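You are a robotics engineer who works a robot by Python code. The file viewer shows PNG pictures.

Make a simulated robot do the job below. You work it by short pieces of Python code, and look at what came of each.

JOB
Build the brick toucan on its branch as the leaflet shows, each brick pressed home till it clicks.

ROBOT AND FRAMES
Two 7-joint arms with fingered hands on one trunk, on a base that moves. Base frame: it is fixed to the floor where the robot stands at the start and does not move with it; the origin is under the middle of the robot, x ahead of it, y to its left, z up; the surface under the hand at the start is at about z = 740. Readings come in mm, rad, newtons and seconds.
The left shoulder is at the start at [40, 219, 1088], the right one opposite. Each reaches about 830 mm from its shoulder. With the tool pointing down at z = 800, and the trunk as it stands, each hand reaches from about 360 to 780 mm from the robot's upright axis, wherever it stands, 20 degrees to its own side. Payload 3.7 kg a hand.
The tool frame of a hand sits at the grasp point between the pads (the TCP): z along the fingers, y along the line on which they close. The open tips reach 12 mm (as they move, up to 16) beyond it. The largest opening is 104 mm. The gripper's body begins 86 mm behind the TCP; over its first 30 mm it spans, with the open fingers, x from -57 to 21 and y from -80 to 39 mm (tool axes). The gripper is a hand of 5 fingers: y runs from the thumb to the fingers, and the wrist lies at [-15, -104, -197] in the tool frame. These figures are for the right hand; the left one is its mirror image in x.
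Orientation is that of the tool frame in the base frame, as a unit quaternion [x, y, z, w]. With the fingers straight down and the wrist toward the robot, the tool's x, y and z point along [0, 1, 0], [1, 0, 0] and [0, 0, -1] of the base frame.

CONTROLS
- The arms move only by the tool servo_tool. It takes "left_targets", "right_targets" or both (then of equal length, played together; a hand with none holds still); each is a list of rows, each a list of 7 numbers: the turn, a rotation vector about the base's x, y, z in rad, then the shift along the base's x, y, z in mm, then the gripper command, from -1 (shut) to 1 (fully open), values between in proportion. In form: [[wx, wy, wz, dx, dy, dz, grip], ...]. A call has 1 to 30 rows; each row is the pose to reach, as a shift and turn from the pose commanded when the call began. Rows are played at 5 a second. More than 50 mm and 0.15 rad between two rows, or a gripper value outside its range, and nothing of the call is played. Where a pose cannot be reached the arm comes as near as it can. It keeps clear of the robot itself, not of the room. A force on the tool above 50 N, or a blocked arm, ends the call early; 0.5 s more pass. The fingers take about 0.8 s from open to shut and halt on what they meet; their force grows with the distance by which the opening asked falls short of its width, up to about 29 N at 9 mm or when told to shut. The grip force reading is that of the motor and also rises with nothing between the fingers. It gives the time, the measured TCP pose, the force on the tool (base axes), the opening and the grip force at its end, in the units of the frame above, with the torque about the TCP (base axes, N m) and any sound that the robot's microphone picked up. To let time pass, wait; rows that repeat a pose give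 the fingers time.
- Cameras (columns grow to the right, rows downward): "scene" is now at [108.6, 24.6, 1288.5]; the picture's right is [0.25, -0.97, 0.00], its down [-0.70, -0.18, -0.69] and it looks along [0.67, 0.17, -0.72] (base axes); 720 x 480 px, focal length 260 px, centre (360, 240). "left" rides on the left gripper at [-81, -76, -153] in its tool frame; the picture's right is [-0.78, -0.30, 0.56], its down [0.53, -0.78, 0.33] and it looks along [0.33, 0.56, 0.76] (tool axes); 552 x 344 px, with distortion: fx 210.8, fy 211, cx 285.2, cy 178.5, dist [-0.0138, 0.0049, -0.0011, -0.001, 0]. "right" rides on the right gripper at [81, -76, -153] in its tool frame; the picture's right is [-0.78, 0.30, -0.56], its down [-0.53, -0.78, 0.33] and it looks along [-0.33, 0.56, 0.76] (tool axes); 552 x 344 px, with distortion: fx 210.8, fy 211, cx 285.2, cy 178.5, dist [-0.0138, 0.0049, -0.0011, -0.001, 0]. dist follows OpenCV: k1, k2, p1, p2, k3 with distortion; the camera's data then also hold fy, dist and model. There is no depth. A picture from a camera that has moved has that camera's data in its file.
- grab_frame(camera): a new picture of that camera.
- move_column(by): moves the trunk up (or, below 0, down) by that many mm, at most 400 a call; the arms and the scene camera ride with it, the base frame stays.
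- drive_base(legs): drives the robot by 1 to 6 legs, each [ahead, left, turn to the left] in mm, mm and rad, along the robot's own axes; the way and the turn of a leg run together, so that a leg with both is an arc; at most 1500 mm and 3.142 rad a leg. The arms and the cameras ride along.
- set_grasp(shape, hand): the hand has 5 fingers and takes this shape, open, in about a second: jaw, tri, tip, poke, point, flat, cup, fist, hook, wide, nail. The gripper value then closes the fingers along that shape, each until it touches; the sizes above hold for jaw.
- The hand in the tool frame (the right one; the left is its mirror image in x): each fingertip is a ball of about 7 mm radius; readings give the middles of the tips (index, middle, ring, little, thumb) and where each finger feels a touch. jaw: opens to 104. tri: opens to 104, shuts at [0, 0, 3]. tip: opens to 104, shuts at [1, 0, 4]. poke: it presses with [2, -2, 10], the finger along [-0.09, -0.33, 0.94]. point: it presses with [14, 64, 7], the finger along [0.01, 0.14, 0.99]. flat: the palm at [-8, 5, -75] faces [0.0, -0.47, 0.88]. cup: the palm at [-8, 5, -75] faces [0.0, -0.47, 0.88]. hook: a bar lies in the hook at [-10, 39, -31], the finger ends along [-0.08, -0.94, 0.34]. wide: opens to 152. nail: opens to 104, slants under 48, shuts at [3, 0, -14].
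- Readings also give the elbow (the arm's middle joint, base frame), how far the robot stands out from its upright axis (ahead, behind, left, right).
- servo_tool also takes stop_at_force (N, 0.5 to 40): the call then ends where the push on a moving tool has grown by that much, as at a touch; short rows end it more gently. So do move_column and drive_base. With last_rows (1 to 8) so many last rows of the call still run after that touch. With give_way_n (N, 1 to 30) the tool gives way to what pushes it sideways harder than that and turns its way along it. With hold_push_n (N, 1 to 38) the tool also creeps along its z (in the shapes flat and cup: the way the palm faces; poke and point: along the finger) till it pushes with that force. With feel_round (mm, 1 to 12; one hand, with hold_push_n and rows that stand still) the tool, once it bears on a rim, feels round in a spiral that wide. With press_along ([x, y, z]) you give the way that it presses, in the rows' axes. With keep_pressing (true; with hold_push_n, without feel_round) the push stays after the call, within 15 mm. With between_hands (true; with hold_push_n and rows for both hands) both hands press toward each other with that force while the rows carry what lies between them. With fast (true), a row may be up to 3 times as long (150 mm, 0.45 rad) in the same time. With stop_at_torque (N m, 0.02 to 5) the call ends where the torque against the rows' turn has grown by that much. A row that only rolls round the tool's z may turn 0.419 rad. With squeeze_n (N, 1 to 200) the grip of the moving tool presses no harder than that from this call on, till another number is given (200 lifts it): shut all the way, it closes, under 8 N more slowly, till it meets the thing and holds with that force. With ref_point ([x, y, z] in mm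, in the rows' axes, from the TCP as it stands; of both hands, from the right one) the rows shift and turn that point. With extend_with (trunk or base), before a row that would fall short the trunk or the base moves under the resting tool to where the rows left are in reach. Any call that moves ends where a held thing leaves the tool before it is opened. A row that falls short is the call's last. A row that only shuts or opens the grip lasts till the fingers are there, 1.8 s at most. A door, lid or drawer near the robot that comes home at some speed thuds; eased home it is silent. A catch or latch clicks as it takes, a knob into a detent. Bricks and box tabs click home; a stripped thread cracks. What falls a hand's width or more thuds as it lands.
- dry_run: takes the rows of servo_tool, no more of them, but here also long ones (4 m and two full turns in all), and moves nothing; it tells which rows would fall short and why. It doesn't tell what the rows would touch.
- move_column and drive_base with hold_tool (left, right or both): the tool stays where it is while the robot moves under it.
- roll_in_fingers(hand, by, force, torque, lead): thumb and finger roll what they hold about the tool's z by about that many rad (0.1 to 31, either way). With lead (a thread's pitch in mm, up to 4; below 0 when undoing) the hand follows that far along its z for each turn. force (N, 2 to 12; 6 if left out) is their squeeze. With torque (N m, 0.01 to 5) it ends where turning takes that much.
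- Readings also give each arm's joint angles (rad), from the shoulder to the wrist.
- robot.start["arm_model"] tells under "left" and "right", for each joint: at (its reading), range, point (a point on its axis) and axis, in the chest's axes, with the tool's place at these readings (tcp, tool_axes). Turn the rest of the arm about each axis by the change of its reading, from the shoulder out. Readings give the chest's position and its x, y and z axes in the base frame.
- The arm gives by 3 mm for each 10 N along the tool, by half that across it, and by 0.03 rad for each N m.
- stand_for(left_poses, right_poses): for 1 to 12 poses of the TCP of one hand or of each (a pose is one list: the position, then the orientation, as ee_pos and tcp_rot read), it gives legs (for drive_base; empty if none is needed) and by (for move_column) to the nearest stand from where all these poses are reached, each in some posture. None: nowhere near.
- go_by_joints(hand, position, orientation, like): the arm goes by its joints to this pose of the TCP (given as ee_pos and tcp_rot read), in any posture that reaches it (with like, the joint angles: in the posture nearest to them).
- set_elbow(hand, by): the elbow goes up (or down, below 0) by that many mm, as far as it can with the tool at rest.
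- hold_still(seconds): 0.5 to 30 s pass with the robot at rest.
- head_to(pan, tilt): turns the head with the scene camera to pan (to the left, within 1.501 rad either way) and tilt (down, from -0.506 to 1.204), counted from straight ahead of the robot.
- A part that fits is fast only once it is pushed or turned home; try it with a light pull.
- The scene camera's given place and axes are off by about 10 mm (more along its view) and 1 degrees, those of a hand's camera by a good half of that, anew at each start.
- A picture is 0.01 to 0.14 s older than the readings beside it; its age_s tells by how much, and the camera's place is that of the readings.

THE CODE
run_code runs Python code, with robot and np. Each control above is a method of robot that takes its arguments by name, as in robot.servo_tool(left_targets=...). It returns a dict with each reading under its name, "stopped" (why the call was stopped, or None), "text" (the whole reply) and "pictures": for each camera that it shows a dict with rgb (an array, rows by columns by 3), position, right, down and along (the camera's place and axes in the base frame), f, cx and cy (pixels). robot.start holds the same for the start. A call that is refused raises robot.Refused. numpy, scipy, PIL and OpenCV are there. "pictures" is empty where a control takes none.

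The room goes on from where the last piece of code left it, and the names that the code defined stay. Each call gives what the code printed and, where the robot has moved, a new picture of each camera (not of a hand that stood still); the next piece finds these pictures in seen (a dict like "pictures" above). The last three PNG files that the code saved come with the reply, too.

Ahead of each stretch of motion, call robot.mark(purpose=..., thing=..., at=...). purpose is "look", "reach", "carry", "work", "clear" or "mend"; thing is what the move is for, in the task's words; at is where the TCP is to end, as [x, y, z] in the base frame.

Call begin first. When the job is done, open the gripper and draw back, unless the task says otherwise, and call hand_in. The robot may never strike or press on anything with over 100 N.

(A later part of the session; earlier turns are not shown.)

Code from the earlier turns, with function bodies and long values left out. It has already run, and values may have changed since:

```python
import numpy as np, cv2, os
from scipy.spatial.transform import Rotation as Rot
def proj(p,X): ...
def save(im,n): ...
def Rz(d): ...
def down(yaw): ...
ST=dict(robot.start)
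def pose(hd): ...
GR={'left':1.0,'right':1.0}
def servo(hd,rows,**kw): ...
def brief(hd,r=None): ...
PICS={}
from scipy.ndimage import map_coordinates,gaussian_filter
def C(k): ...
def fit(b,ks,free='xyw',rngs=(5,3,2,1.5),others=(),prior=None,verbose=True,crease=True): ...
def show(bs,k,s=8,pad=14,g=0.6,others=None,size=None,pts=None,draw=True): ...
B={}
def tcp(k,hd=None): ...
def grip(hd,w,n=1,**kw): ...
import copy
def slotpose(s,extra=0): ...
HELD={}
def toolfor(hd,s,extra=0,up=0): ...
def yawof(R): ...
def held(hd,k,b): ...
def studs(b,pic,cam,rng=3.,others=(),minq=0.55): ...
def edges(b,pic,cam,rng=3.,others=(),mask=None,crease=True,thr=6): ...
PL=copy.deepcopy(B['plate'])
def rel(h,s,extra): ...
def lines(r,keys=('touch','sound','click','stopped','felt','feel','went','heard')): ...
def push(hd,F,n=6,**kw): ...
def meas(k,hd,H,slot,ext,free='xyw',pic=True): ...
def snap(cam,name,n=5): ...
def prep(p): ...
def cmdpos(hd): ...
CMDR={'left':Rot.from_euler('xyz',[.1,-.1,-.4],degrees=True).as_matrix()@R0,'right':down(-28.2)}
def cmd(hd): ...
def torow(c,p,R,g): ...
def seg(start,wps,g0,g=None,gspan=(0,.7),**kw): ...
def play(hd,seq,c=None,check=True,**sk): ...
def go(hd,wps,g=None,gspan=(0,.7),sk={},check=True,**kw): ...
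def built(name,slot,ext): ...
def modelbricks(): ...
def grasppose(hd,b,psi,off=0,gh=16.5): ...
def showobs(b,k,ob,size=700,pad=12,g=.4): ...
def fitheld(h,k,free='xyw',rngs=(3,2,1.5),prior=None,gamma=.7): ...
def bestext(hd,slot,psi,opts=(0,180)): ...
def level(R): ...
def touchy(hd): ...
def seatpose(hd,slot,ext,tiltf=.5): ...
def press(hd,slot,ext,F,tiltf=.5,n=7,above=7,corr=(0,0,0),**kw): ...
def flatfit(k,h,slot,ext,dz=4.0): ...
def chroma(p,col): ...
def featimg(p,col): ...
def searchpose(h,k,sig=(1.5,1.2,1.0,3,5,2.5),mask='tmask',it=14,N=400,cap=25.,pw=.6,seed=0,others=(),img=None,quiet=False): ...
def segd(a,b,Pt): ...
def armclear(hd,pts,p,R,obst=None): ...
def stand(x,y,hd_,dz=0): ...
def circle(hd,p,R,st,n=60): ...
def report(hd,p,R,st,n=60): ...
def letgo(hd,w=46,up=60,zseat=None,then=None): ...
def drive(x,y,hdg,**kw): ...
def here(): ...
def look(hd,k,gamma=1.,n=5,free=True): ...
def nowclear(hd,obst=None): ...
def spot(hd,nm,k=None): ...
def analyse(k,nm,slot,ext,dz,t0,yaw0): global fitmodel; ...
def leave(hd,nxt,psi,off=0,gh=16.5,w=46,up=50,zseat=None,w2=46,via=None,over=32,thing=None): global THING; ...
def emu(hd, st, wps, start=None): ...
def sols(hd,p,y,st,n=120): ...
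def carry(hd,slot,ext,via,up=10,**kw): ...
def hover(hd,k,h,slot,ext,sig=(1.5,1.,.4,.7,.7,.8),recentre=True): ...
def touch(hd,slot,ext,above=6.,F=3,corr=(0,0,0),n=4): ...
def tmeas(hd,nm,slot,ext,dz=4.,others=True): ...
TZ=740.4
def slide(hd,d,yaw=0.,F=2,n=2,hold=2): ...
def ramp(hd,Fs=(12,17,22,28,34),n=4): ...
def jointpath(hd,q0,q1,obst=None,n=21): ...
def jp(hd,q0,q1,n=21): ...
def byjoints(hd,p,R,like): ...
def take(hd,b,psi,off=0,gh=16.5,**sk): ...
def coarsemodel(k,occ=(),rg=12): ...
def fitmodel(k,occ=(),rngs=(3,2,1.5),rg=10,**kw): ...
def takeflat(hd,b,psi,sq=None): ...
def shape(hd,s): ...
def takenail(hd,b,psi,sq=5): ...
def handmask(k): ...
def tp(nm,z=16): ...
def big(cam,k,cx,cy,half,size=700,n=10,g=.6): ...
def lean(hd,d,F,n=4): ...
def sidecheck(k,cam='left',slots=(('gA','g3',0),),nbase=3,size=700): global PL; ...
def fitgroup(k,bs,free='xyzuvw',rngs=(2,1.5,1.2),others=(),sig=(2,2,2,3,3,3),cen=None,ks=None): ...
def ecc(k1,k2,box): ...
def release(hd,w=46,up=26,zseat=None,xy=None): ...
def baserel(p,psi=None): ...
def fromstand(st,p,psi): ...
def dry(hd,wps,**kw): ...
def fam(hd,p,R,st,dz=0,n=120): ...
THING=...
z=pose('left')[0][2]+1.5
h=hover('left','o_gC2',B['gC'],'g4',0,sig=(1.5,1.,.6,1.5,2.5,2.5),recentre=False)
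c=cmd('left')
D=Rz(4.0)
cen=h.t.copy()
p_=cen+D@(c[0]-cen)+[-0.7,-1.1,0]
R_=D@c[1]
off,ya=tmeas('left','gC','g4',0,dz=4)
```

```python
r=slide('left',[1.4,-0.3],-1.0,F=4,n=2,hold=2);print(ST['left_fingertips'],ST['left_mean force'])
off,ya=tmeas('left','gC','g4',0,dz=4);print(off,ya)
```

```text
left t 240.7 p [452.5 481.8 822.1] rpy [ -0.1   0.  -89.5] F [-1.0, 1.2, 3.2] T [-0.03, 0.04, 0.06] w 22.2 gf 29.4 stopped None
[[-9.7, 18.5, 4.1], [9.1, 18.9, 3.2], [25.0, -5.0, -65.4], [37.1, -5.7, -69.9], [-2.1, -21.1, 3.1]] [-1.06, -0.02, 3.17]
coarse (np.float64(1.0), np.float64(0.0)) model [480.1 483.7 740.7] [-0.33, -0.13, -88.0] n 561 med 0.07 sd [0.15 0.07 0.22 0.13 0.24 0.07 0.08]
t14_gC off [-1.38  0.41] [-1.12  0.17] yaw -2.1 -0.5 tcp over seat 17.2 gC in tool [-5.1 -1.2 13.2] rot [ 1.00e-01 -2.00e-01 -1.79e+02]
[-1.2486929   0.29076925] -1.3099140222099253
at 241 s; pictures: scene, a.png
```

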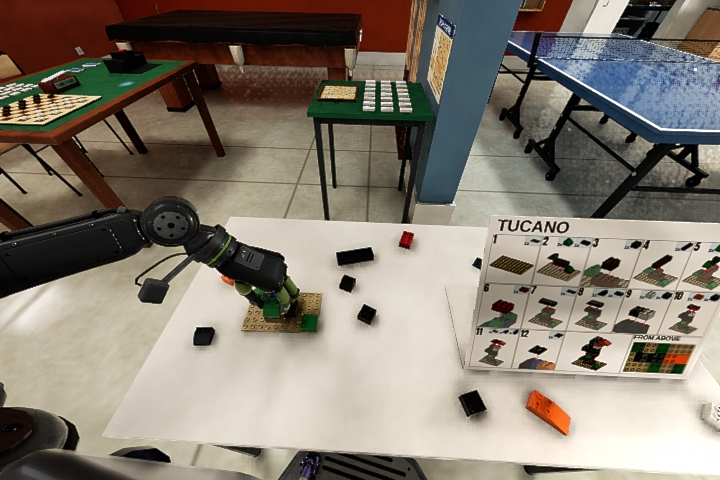

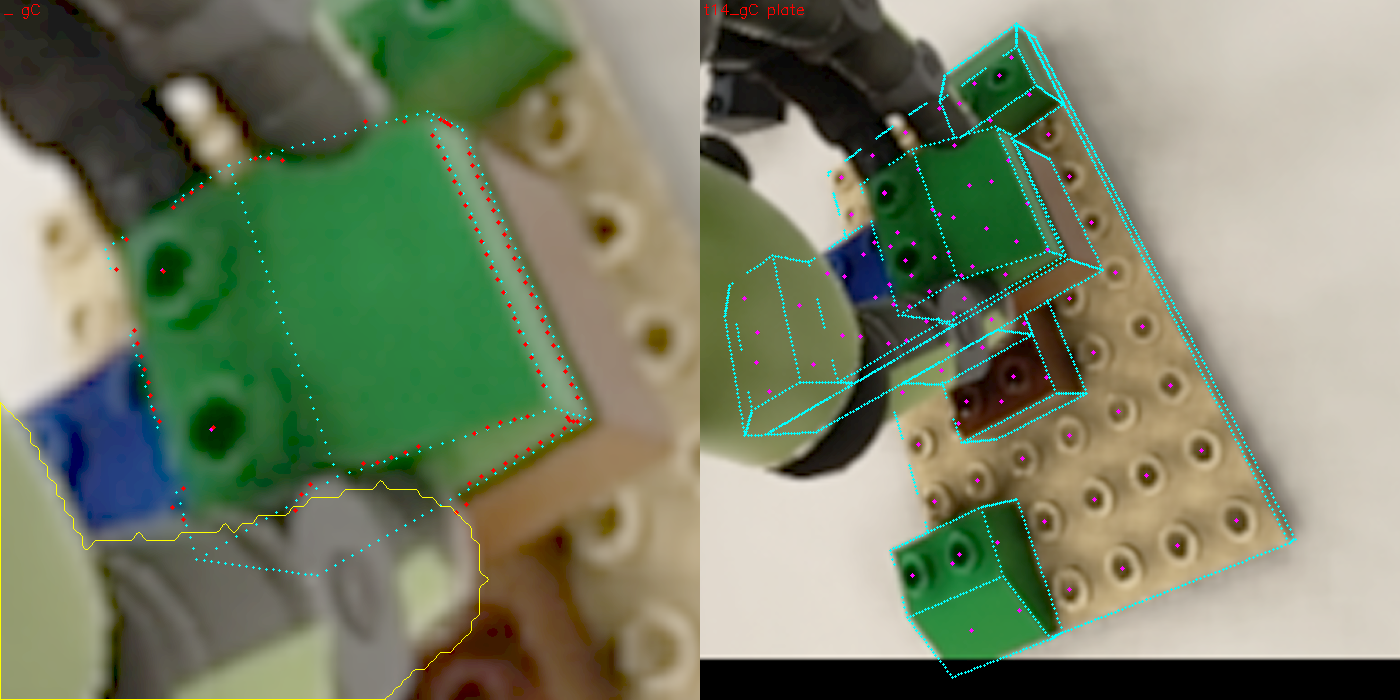

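```python
def leanramp(hd,u,Fs=(8,12,16,21),k=.33,F0=3.5,n=4):
    u=np.array(u,float);out=None
    for F in Fs:
        r=lean(hd,u*k*(F-F0),F,n);F0=F
        if 'heard' in r or r['stopped']: break
    return r
r=leanramp('left',[1,0.03]);print(ST['left_fingertips'])
```

```text
left t 241.7 p [453.5 480.4 821.6] rpy [ -0.1   0.  -89.4] F [-1.7, 0.3, 8.2] T [0.02, 0.07, 0.04] w 22.6 gf 29.0 stopped None
    left_mean force: [-1.58, 0.62, 7.27]
    right_mean force: [0.06, 0.09, -0.51]
left t 242.8 p [454.9 482.  818.8] rpy [ -0.2  -0.1 -89.4] F [-3.0, 0.4, 9.7] T [0.05, 0.07, 0.05] w 22.6 gf 29.2 stopped None
    left_mean force: [-2.42, 0.48, 9.18]
    right_mean force: [0.22, -0.03, -0.3]
left t 244.0 p [455.1 481.2 818.3] rpy [  0.1  -0.2 -89.5] F [-5.3, 1.2, 17.2] T [0.04, 0.02, 0.06] w 22.6 gf 29.1 stopped None
    left_mean force: [-4.31, 0.8, 14.72]
    right_mean force: [0.19, -0.42, 0.05]
    heard: click
[[-9.7, 18.5, 4.1], [9.1, 18.9, 3.2], [25.0, -5.0, -65.4], [37.1, -5.7, -69.9], [-0.7, -21.4, 2.2]]
at 244 s; pictures: scene, left
```

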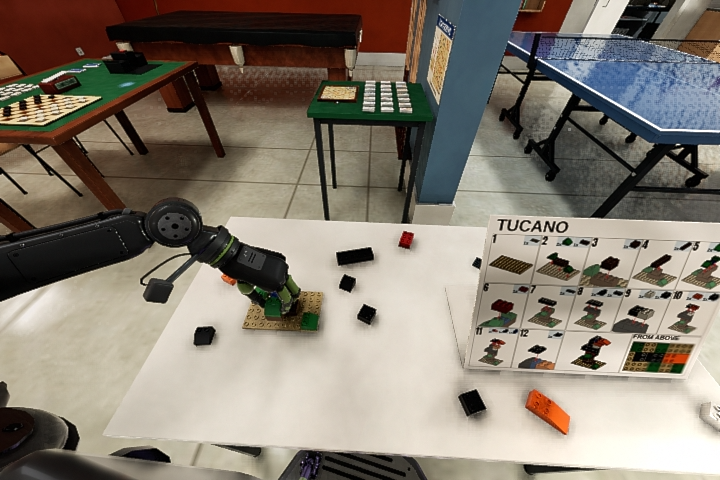

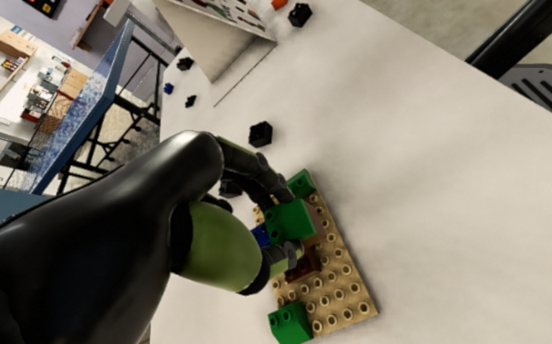

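```python
built('gC','g4',0);B['red'].set(713,197,TZ,-18.7);print(B['red'].nx,B['red'].ny)
r=leave('left','red',-18.7,0,17,w=46,up=60,zseat=819.5,w2=62,thing='red 2x3 brick',via=[(np.array([590,360,870.]),down(-55))])
b=spot('left','red');print(b.t,b.yaw);nowclear('left');print(ST['left_fingertips'])
```

```text
3 2
left t 246.0 p [455.3 480.9 820.6] rpy [  0.   -0.2 -90. ] F [-1.0, 0.1, 0.1] T [0.0, 0.02, 0.04] w 46.5 gf 0.1 stopped None
left t 250.2 p [713.5 198.3 789.1] rpy [  0.3  -0.2 -18.8] F [0.2, -0.1, 0.1] T [-0.02, 0.0, 0.0] w 60.5 gf 0.0 stopped None
read-cmd [-1.7  1.   0.2] [ 0.2  -0.28 -0.11]
red [718.3 195.9 740.4] rpy [  0.   0. -18.] n 178 med 0.11 bias -0.52 sd [0.1  0.08 0.35]
    was [713.  197.  740.4] -18.7
[718.30490378 195.87558441 740.4       ] -17.951110194515497
elbow [454.3, 488.7, 951.1] {'up': 314, 'fore': 103, 'wrist': 100, 'hand': 115, 'cam': 59} [ 1.093  0.164 -1.073  1.189  0.539 -1.243  0.749]
[[-9.3, 36.8, 4.5], [8.4, 37.2, 3.7], [24.5, -7.0, -55.2], [36.4, -8.8, -62.1], [1.0, -39.7, 2.6]]
at 250 s; pictures: scene, left, a.png
```

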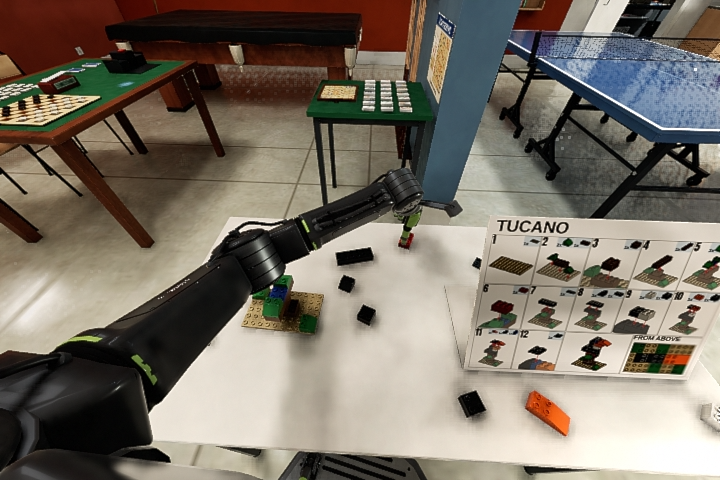

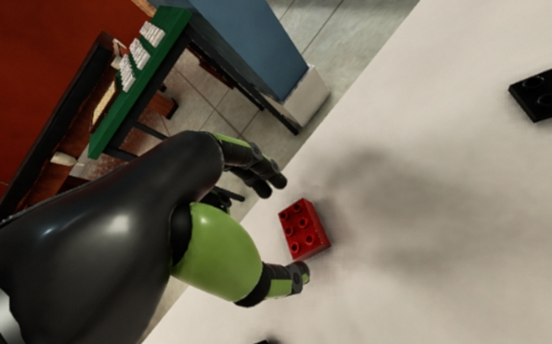

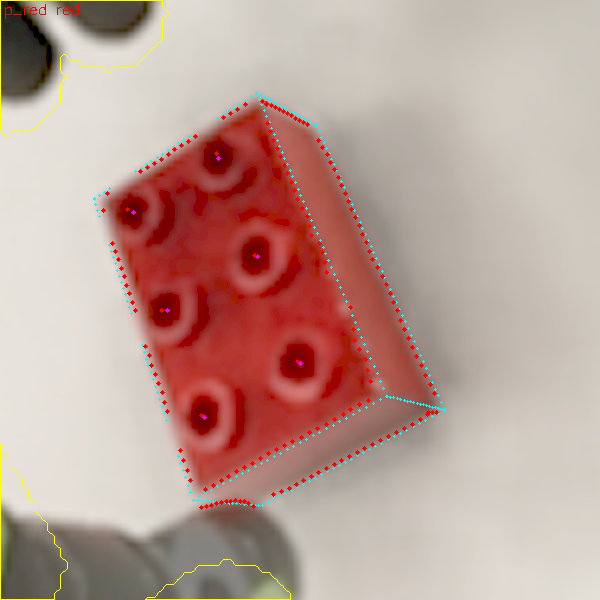

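```python
B['red']=b;psi=b.yaw
H=take('left',b,psi,0,17,squeeze_n=20);print(HELD['left'][1])
if H is not None and ST['left_width']>35 and ST['left_finger_force']>12:
    c=cmd('left');EXT=bestext('left','red',-88);print(EXT)
    r=carry('left','red',EXT,[(c[0]+[0,0,60],c[1]),(np.array([600,350,885.]),down(-55))],up=24,top=55,blend=25)
    look('left','o_red');h=hover('left','o_red',B['red'],'red',EXT);nowclear('left')
```

```text
left t 252.2 p [719.4 195.  757.3] rpy [  0.   -0.2 -17.7] F [0.2, 0.7, 0.1] T [0.01, 0.0, 0.01] w 60.5 gf 0.0 stopped None
read-cmd [-0.4 -0.1 -0.6] [-0.03 -0.16  0.22]
red [717.5 198.3 740.8] rpy [  0.    0.  -18.7] n 164 med 0.1 bias -0.57 sd [0.11 0.08 0.34]
red in tool [ 2.3 -3.2 17.1] rot [ -0.    0.1 -90.9]
left t 253.7 p [719.1 194.9 757.4] rpy [  0.   -0.2 -17.7] F [-0.4, -0.6, 0.1] T [-0.01, -0.01, 0.01] w 41.1 gf 20.0 stopped None
    left_touch: [[-9.8, 22.8, 3.4], [9.4, 23.0, 3.4], -, -, [0.5, -23.9, 3.1]]
[ 2.29127254 -1.7        17.14610837]
0
left t 258.1 p [477.4 491.2 852.2] rpy [  0.    0.  -87.8] F [-0.6, 0.0, -0.6] T [-0.01, -0.02, 0.0] w 40.0 gf 20.6 stopped None
    left_touch: [[-8.3, 22.7, 4.0], [8.0, 23.1, 2.5], -, -, [-0.1, -24.9, 3.1]]
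read-cmd [0.5 1.  0.5] [0.   0.   0.18]
search [-2.5 -0.1  0.1  0.2 -1.   0.2] score [291.1] from [160.6] red in tool [-0.5 -1.8 17.3] rot [ -1.    0.2 -90.2]
red [476.7 492.  834.4] rpy [ -1.    0.2 -88.3] n 132 med 0.1 bias -0.6 sd [0.1  0.12 0.4 ]
red in tool [-0.2 -1.8 17.3] rot [ -1.    0.2 -90.4]
coarse (np.float64(3.0), np.float64(0.0)) model [486.1 479.7 735.9] [0.83, -0.28, -91.03] n 797 med 0.1 sd [0.29 0.13 0.44 0.12 0.22 0.15 0.09]
  off slot: world [-8.7  3.9 28.2] rot [0.5 1.8 2.8]
elbow [280.8, 802.3, 1043.3] {'up': 525, 'fore': 438, 'wrist': 400, 'hand': 324, 'cam': 452} [ 0.635  1.396 -0.686  2.131  1.861 -1.117 -0.771]
at 258 s; pictures: scene, left, a.png
```

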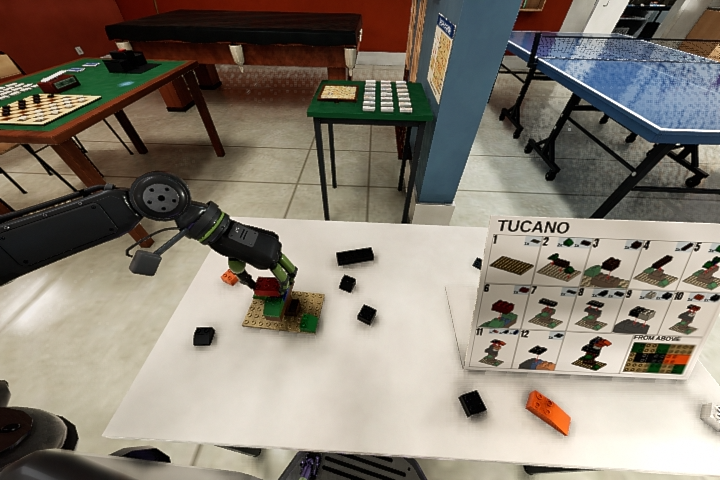

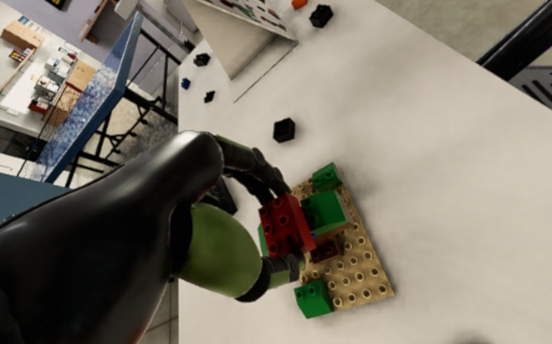

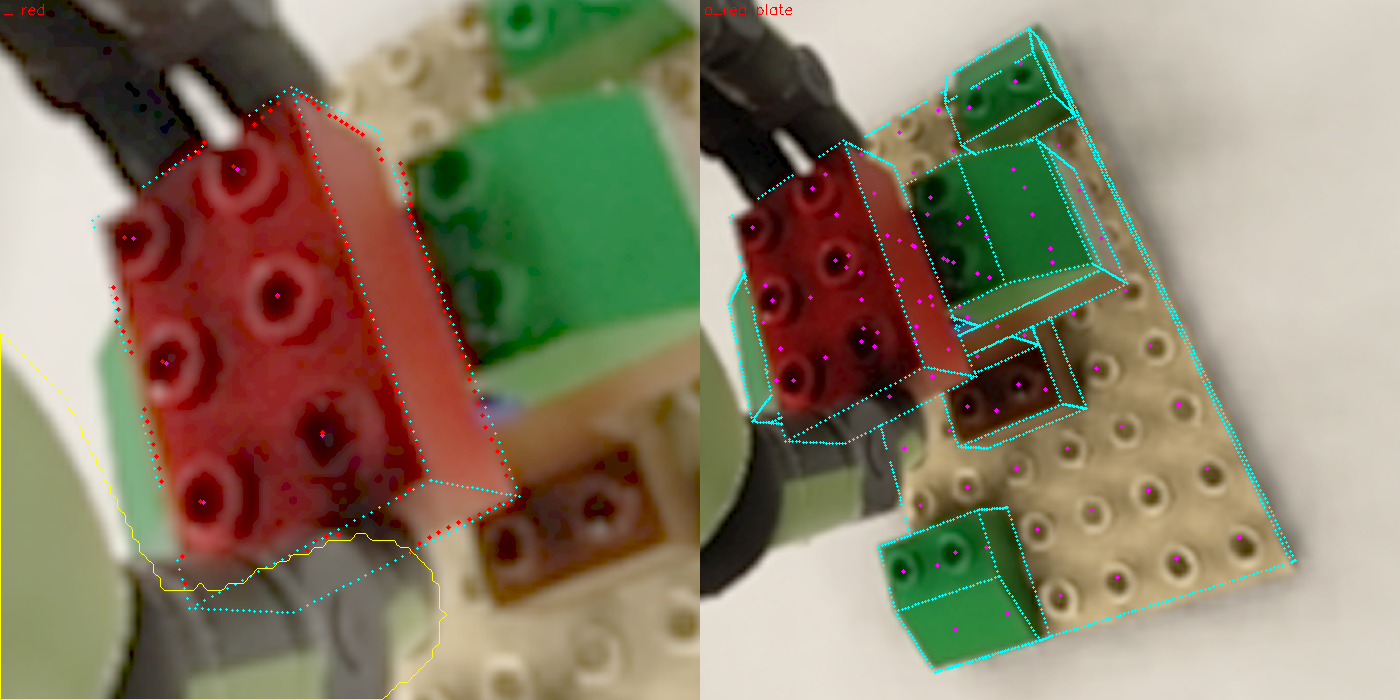

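```python
print(PL.yaw)
PL.set(483.5,482,TZ,-90.5)
fitmodel('o_red',[h],rngs=(3,3,2,2,1.5),rg=4);rel(h,'red',EXT)
o1=show([PL,h]+modelbricks(),'o_red',size=700,pad=6)
snap('scene','sc_red',8);keep=(PL.R.copy(),PL.t.copy());fitmodel('sc_red',[h],rg=6);o2=show([PL]+modelbricks(),'sc_red',size=700,pad=6);PL.R,PL.t=keep
save(np.hstack([o1,o2]),'a.png')
```

```text
-91.02905429257981
coarse (np.float64(-1.0), np.float64(-1.0)) model [483.4 480.7 739.2] [-0.4, -0.07, -92.45] n 867 med 0.09 sd [0.12 0.07 0.26 0.11 0.19 0.06 0.07]
  off slot: world [-7.7  3.3 24.9] rot [0.3 0.6 4.2]
coarse (np.float64(1.0), np.float64(1.0)) model [482.9 480.7 743.4] [-0.08, -0.19, -92.38] n 1111 med 0.16 sd [0.55 0.36 1.02 0.14 0.18 0.11 0.05]
at 258 s; pictures: a.png
```

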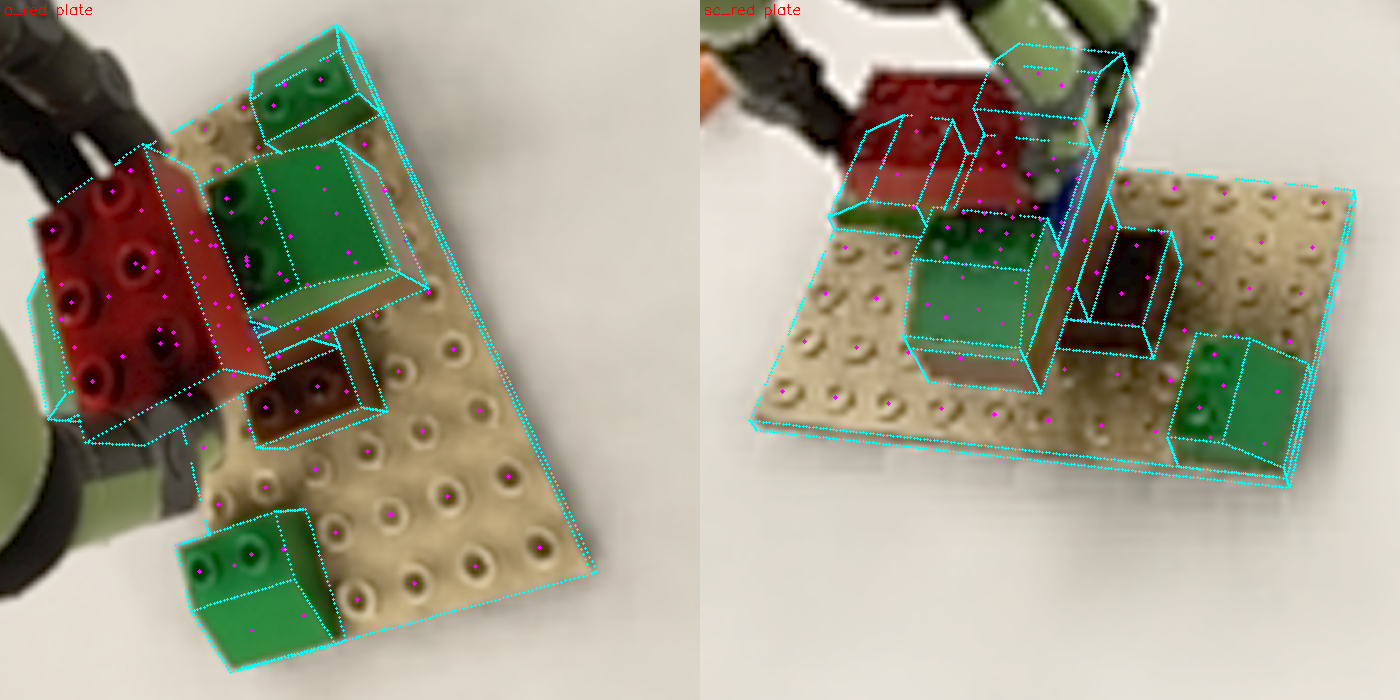

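```python
def coarsemodel(k,occ=(),rg=12,yr=6):
    cam=C(k);PL.set(PL.t[0],PL.t[1],TZ,PL.yaw);bs=[PL]+modelbricks();Ws=[];Ts=[]
    for b in bs:
        X,T,K=b.samples(cam,bs+list(occ),step=2.5);Ws.append(X@b.R.T+b.t);Ts.append(T@b.R.T)
    W=np.vstack(Ws);T=np.vstack(Ts);uv=proj(cam,W);tn=proj(cam,W+T*.5)-uv;tn/=np.linalg.norm(tn,axis=1,keepdims=True);nr=np.c_[-tn[:,1],tn[:,0]]
    im=gaussian_filter(PICS[k]['rgb'].astype(np.float32),(.8,.8,0));gy,gx=np.gradient(im,axis=(0,1));m=PICS[k].get('mask')
    if m is not None: gx=gx*(m==0)[...,None];gy=gy*(m==0)[...,None]
    best=(-1,)
    for dw in np.arange(-yr,yr+.1,1.5):
        W2=(W-PL.t)@Rz(dw).T+PL.t
        for dx in np.arange(-rg,rg+.1,1.):
            for dy in np.arange(-rg,rg+.1,1.):
                i=np.nan_to_num(proj(cam,W2+[dx,dy,0])).round().astype(int);ok=(i[:,0]>=0)&(i[:,0]<im.shape[1])&(i[:,1]>=0)&(i[:,1]<im.shape[0]);i=i[ok]
                s=np.sqrt(np.linalg.norm(gx[i[:,1],i[:,0]]*nr[ok,:1]+gy[i[:,1],i[:,0]]*nr[ok,1:],axis=1)).sum()
                if s>best[0]: best=(s,dx,dy,dw)
    PL.set(PL.t[0]+best[1],PL.t[1]+best[2],TZ,PL.yaw+best[3]);print('coarse',[float(v) for v in best[1:]],end=' ')
def rehover(hd,nm,slot,ext,up,k,**kw):
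    p,R=seatpose(hd,slot,ext,0);c=cmd(hd);robot.mark(purpose='carry',thing=THING,at=p.tolist())
    mid=np.array([p[0],p[1],max(p[2]+up,(c[0][2]+p[2]+up)/2)]);sq=seg(c,[(mid,R),(p+[0,0,up],R)],GR[hd],vmax=8,acc=5,wmax=.04,blend=2)
    r=play(hd,sq+[sq[-1]],c);look(hd,k,n=8);return hover(hd,k,B[nm],slot,ext,**kw)
h=rehover('left','red','red',EXT,17,'o_red2')
```

```text
left t 259.2 p [484.5 486.4 844.3] rpy [  0.    0.  -91.7] F [-1.1, -0.2, -0.3] T [0.05, -0.01, 0.0] w 39.3 gf 19.8 stopped None
    left_touch: [[-8.6, 22.7, 3.9], [7.8, 22.4, 3.2], -, -, [-1.1, -24.4, 3.0]]
read-cmd [ 1.  -0.3  0.8] [0.   0.   0.42]
search [ 1.2 -0.  -0.   0.2 -0.7 -0.7] score [279.4] from [208.9] red in tool [ 0.8 -1.8 17.3] rot [ -1.7   0.4 -89.6]
red [484.6 488.5 826.2] rpy [ -1.7   0.4 -91.4] n 107 med 0.13 bias -0.6 sd [0.1  0.12 0.35]
red in tool [ 1.1 -1.8 17.3] rot [ -1.7   0.4 -89.4]
coarse [1.0, 1.0, 0.0] model [484.1 481.3 739.1] [-0.16, -0.16, -92.54] n 885 med 0.08 sd [0.11 0.07 0.24 0.11 0.15 0.07 0.07]
  off slot: world [-0.2 -1.  16.7] rot [0.6 1.5 1. ]
at 259 s; pictures: scene, left, a.png
```

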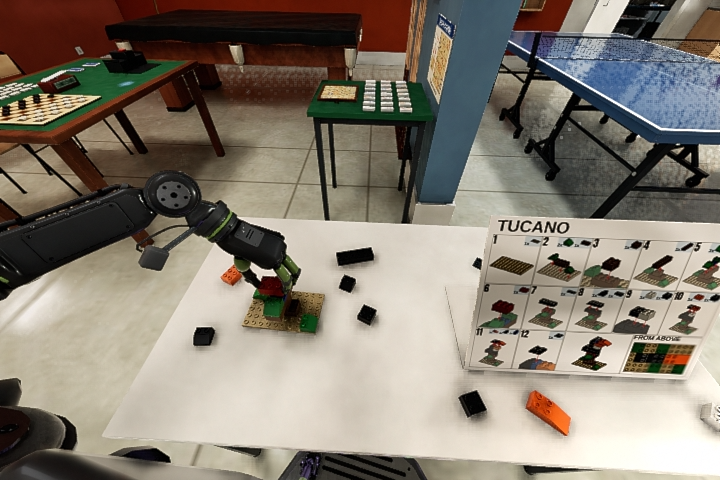

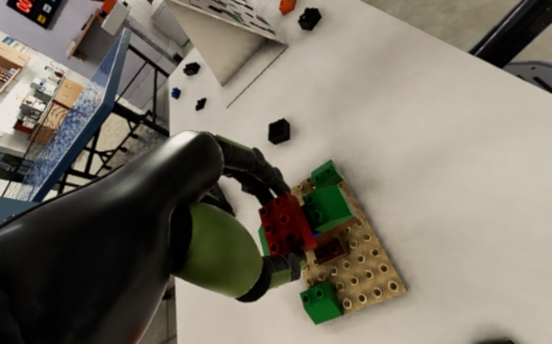

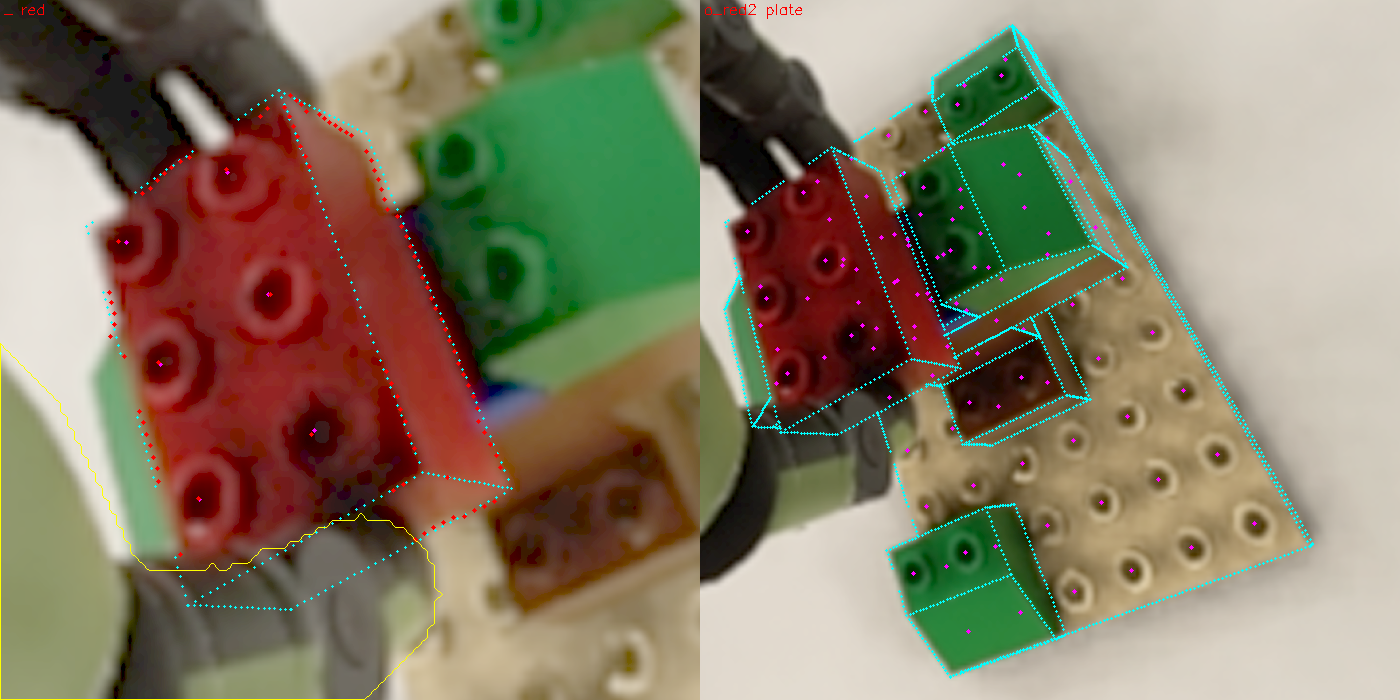

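```python
r=touch('left','red',EXT,above=15,F=2.5,n=8)
dz=pose('left')[0][2]-seatpose('left','red',EXT,0)[0][2];dz=12.8 if dz>9 else 4
off,ya=tmeas('left','red','red',EXT,dz=dz);print(dz,off,ya)
```

```text
seat [483.7 487.7 826.8] [  0.     0.   -93.03]
left t 259.9 p [485.3 487.9 842.6] rpy [ -0.    0.1 -92.9] F [0.6, -0.7, 0.5] T [-0.04, 0.02, 0.03] w 39.1 gf 20.8 stopped None
    left_touch: [[-9.0, 23.3, 3.8], [8.5, 23.4, 2.6], -, -, [-0.6, -24.7, 3.4]]
left t 261.7 p [484.5 488.2 840.9] rpy [  0.1   0.1 -92.9] F [-0.6, 0.5, 3.4] T [-0.07, -0.01, 0.02] w 39.0 gf 20.0 stopped None
    left_touch: [[-8.4, 23.1, 3.9], [8.4, 22.2, 3.2], -, -, [0.0, -24.3, 3.6]]
above seat 14.1
coarse [0.0, 0.0, 0.0] model [484.  481.9 740.3] [-0.64, 0.09, -92.37] n 846 med 0.08 sd [0.12 0.07 0.25 0.12 0.16 0.06 0.07]
t15_red off [-0.19  0.36] [0.01 0.29] yaw -1.2 -1.7 tcp over seat 30.2 red in tool [ 0.6 -1.8 17.4] rot [ -0.8  -0.  -91.2]
12.8 [-0.08799847  0.3241696 ] -1.4446498488824955
at 262 s; pictures: scene, left, a.png
```

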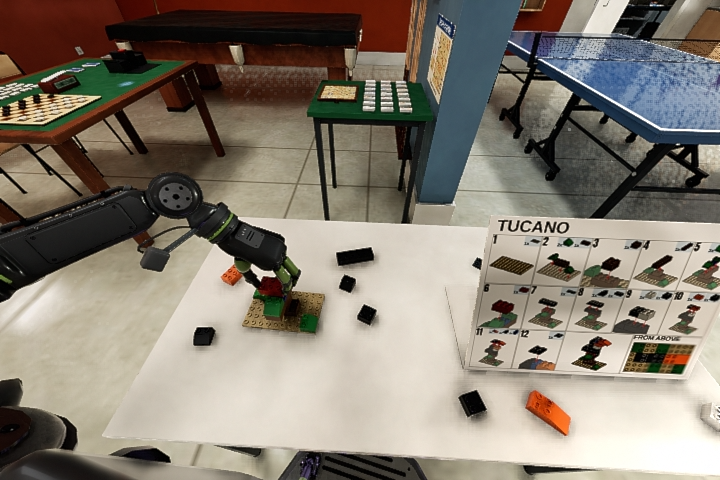

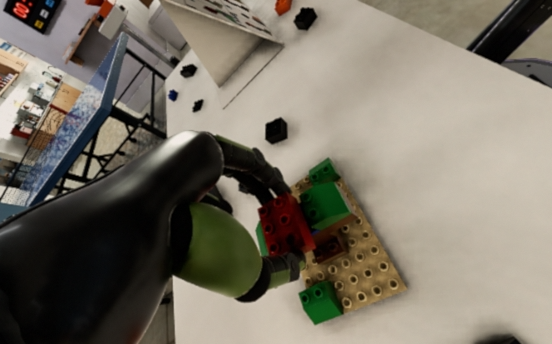

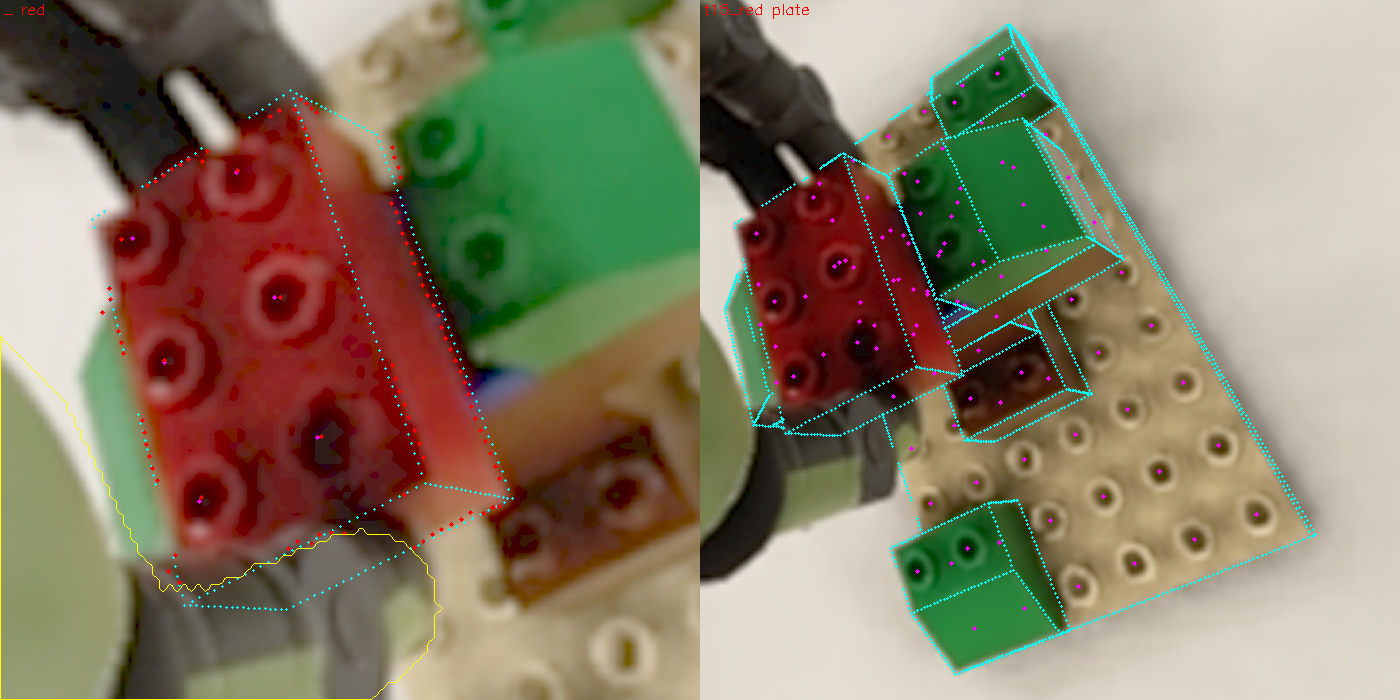

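```python
k='t15_red';Rw,tw=slotpose('red',EXT);hh=copy.deepcopy(B['red']);hh.R=Rw.copy();hh.t=tw+[0,0,12.8]
for seed in(0,1):
    g=searchpose(copy.deepcopy(hh),k,(2,2,.7,3,6,3),pw=.3,seed=seed,others=modelbricks());rel(g,'red',EXT)
p=PICS[k];PICS['_']=dict(p,mask=p['tmask'],gamma=.8,occ=[]);PICS['_'].pop('sm2',None);ob=fit(g,['_'],'xyuvw',(2,1.5),others=modelbricks(),prior=dict(w=3,x=2,y=2,u=3,v=5));rel(g,'red',EXT)
save(np.hstack([showobs(g,'_',ob),show([g],k,size=700,pad=10,draw=False)]),'a.png')
```

```text
search [ 0.  -0.3 -0.   0.5  1.6  0.4] score [287.6] from [279.3] red in tool [ 0.9 -1.9 17.4] rot [  0.8   0.4 -89.9]
  off slot: world [ 0.4  0.4 12.8] rot [ 0.4 -1.6 -0.4]
search [ 0.  -0.3 -0.   0.5  1.6  0.4] score [287.6] from [279.3] red in tool [ 0.9 -1.9 17.4] rot [  0.8   0.4 -89.9]
  off slot: world [ 0.4  0.4 12.8] rot [ 0.4 -1.6 -0.4]
red [486.2 490.3 823.5] rpy [  2.7   1.3 -92.4] n 120 med 0.09 bias -0.59 sd [0.11 0.14 0.73 0.63 0.48]
  off slot: world [ 1.1  0.6 12.8] rot [ 1.  -3.4 -0.1]
at 262 s; pictures: a.png
```

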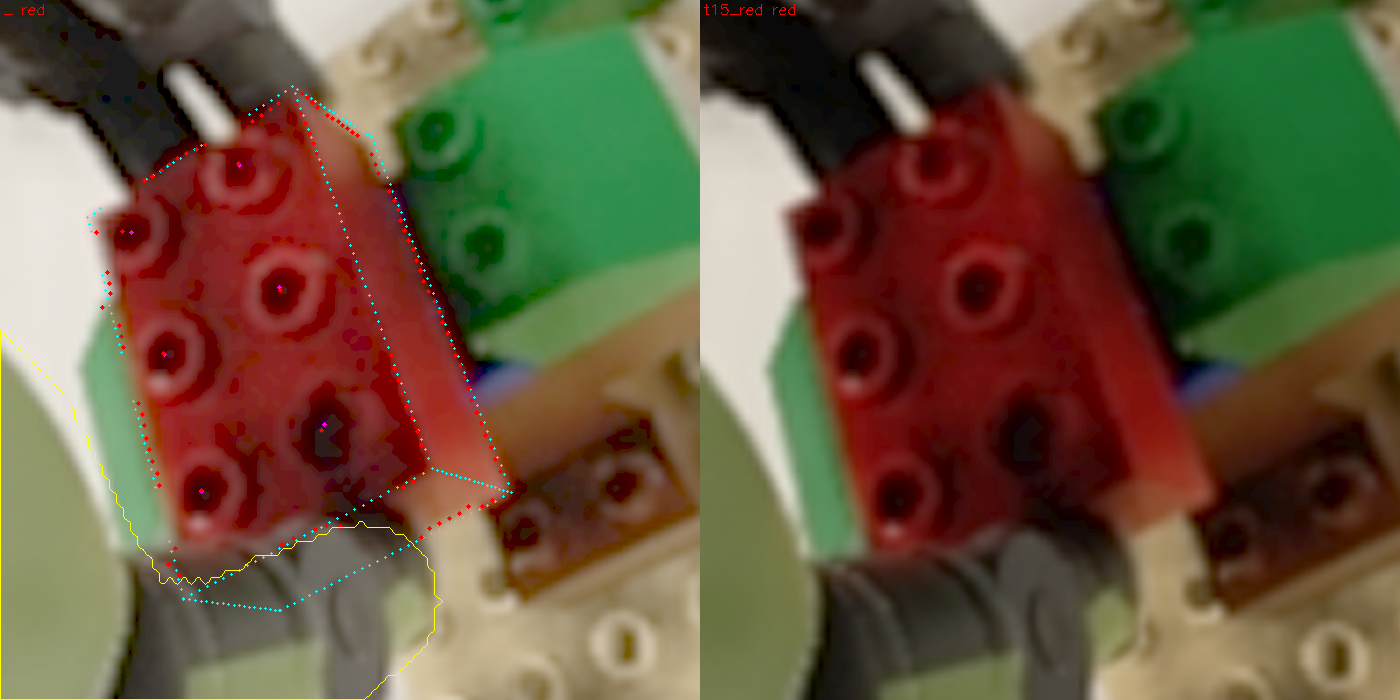

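```python
r=slide('left',[-1.8,-0.3],0.3,F=2,n=3,hold=5)
dz=pose('left')[0][2]-seatpose('left','red',EXT,0)[0][2];print('above',dz);dz=12.8 if dz>11 else (4 if dz<6 else dz-.5)
off,ya=tmeas('left','red','red',EXT,dz=dz);print(dz,off,ya)
```

```text
left t 263.5 p [482.8 487.9 838.5] rpy [  0.1   0.1 -92.9] F [-1.0, 0.3, 2.5] T [0.01, -0.04, 0.0] w 39.0 gf 20.0 stopped None
above 10.557659364457436
coarse [1.0, 0.0, 0.0] model [484.2 482.7 740.4] [-0.64, 0.04, -92.4] n 827 med 0.09 sd [0.11 0.07 0.23 0.11 0.16 0.06 0.07]
t16_red off [ 0.3  -1.38] [ 0.22 -1.2 ] yaw -2.1 -2.1 tcp over seat 27.6 red in tool [ 2.8 -1.6 17.6] rot [ -0.7  -0.1 -91.6]
10.057659364457436 [ 0.26277741 -1.29113181] -2.0893739908446802
at 264 s; pictures: scene, a.png
```

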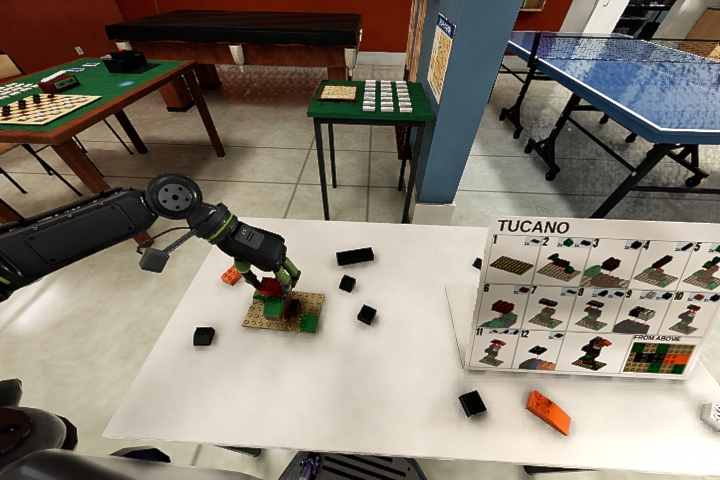

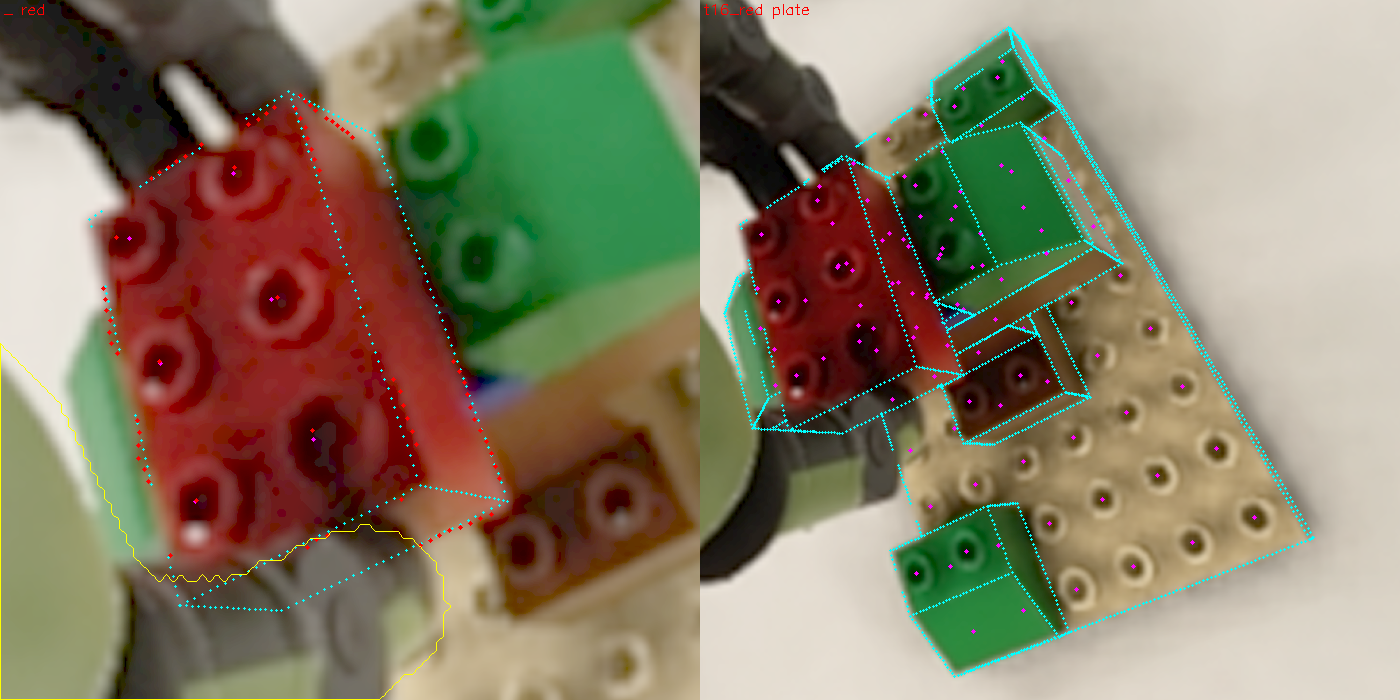

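```python
def full6(nm,slot,ext,k,dz,zs=1.5):
    Rw,tw=slotpose(slot,ext);hh=copy.deepcopy(B[nm]);hh.R=Rw.copy();hh.t=tw+[0,0,dz]
    g=searchpose(hh,k,(2,2,zs,3,7,3),pw=.3,others=modelbricks());rel(g,slot,ext)
    p=PICS[k];PICS['_']=dict(p,mask=p['tmask'],gamma=.8,occ=[]);PICS['_'].pop('sm2',None);ob=fit(g,['_'],'xyuvw',(2,1.5),others=modelbricks(),prior=dict(w=3,x=2,y=2,u=3,v=5));rel(g,slot,ext)
    V=(g.V@g.R.T+g.t-tw)@PL.R;print('bottom corners (col,row,up)',V[V[:,2]<V[:,2].min()+8].round(1).tolist())
    save(np.hstack([showobs(g,'_',ob),show([g],k,size=700,pad=10,draw=False)]),'a.png');return g
g=full6('red','red',EXT,'t16_red',10.3,.6);print(ST['left_fingertips'],ST['left_touch'])
```

```text
search [-0.1  0.7 -0.9  0.6  1.9  1.7] score [233.] from [189.6] red in tool [ 2.7 -2.1 16.4] rot [  1.1   0.5 -91.2]
  off slot: world [ 0.3 -0.6 11.3] rot [ 0.5 -1.9 -1.7]
red [485.9 490.5 822.1] rpy [  2.7   1.7 -92.7] n 108 med 0.12 bias -0.24 sd [0.12 0.16 0.84 0.69 0.56]
  off slot: world [ 0.6 -0.  11.3] rot [ 1.5 -3.4 -0.4]
bottom corners (col,row,up) [[-24.0, -15.3, 11.1], [23.8, -15.5, 9.7], [-23.8, 16.5, 12.9], [24.0, 16.2, 11.5]]
[[-8.6, 26.0, 4.1], [8.4, 27.5, 2.3], [24.4, -4.5, -64.3], [36.5, -6.2, -71.0], [0.3, -30.0, 2.8]] [[-9.1, 23.7, 4.1], [8.3, 22.6, 2.9], None, None, [-0.6, -24.1, 2.8]]
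at 264 s; pictures: a.png
```

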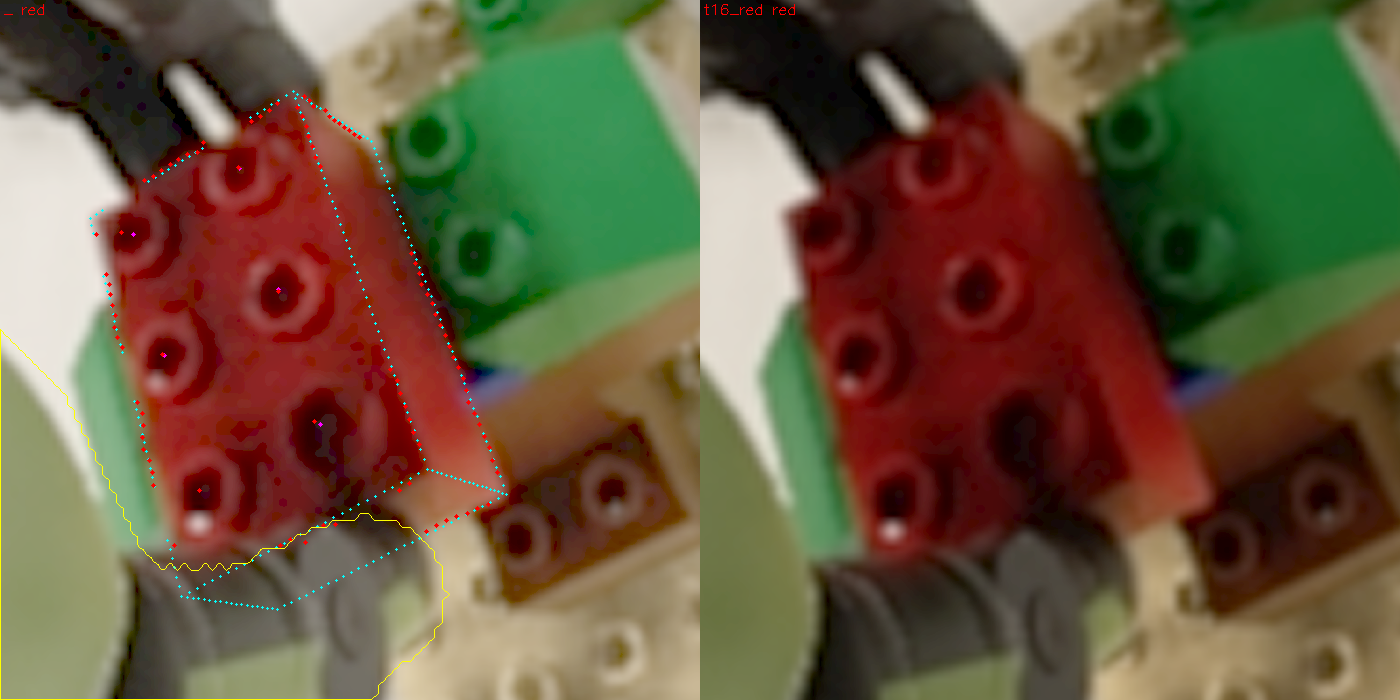

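```python
def nudge(hd,d=(0,0),rot=(0,0,0),F=2.5,n=3,hold=4,**kw):
    w=np.radians(rot);rows=[[*map(float,w*(i+1)/n),float(d[0]*(i+1)/n),float(d[1]*(i+1)/n),0,GR[hd]] for i in range(n)];rows+=[rows[-1]]*hold
    r=servo(hd,rows,hold_push_n=F,**kw);CMDR[hd]=Rot.from_rotvec(w).as_matrix()@CMDR[hd];brief(hd);lines(r,('heard',));print('mean',ST.get(hd+'_mean force'));return r
r=nudge('left',[-1.5,0.3],(0,2,1.2),F=2.5,n=3,hold=5)
dz=pose('left')[0][2]-seatpose('left','red',EXT,0)[0][2];print('above',dz)
look('left','t17_red',free=False,n=8);fitmodel('t17_red',[g],rg=5);g=full6('red','red',EXT,'t17_red',max(dz,3.5),.8)
```

```text
left t 265.6 p [480.2 488.  833.3] rpy [ -1.9  -0.1 -91.7] F [0.9, 0.7, -0.1] T [0.02, 0.0, 0.0] w 38.8 gf 20.3 stopped None
mean [0.08, 0.06, -0.14]
above 5.206910353516719
coarse [-1.0, 0.0, 0.0] model [483.  482.4 740.3] [-0.44, -0.1, -92.0] n 806 med 0.08 sd [0.11 0.07 0.24 0.12 0.14 0.06 0.07]
search [-1.2  0.4 -1.2 -1.3  0.1  0.6] score [226.2] from [198.3] red in tool [ 3.  -1.9 16.1] rot [  1.6  -1.3 -90.9]
  off slot: world [-1.1 -0.7  6.5] rot [-1.3 -0.1 -0.5]
red [482.9 490.6 817.1] rpy [ -0.    0.7 -91.6] n 92 med 0.08 bias -0.12 sd [0.16 0.16 0.75 0.77 0.47]
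  off slot: world [-1.   0.1  6.4] rot [ 0.8 -0.4  0.4]
bottom corners (col,row,up) [[-23.8, -17.1, 6.7], [24.0, -16.8, 6.0], [-24.0, 14.7, 6.9], [23.8, 15.0, 6.2]]
at 266 s; pictures: scene, left, a.png
```

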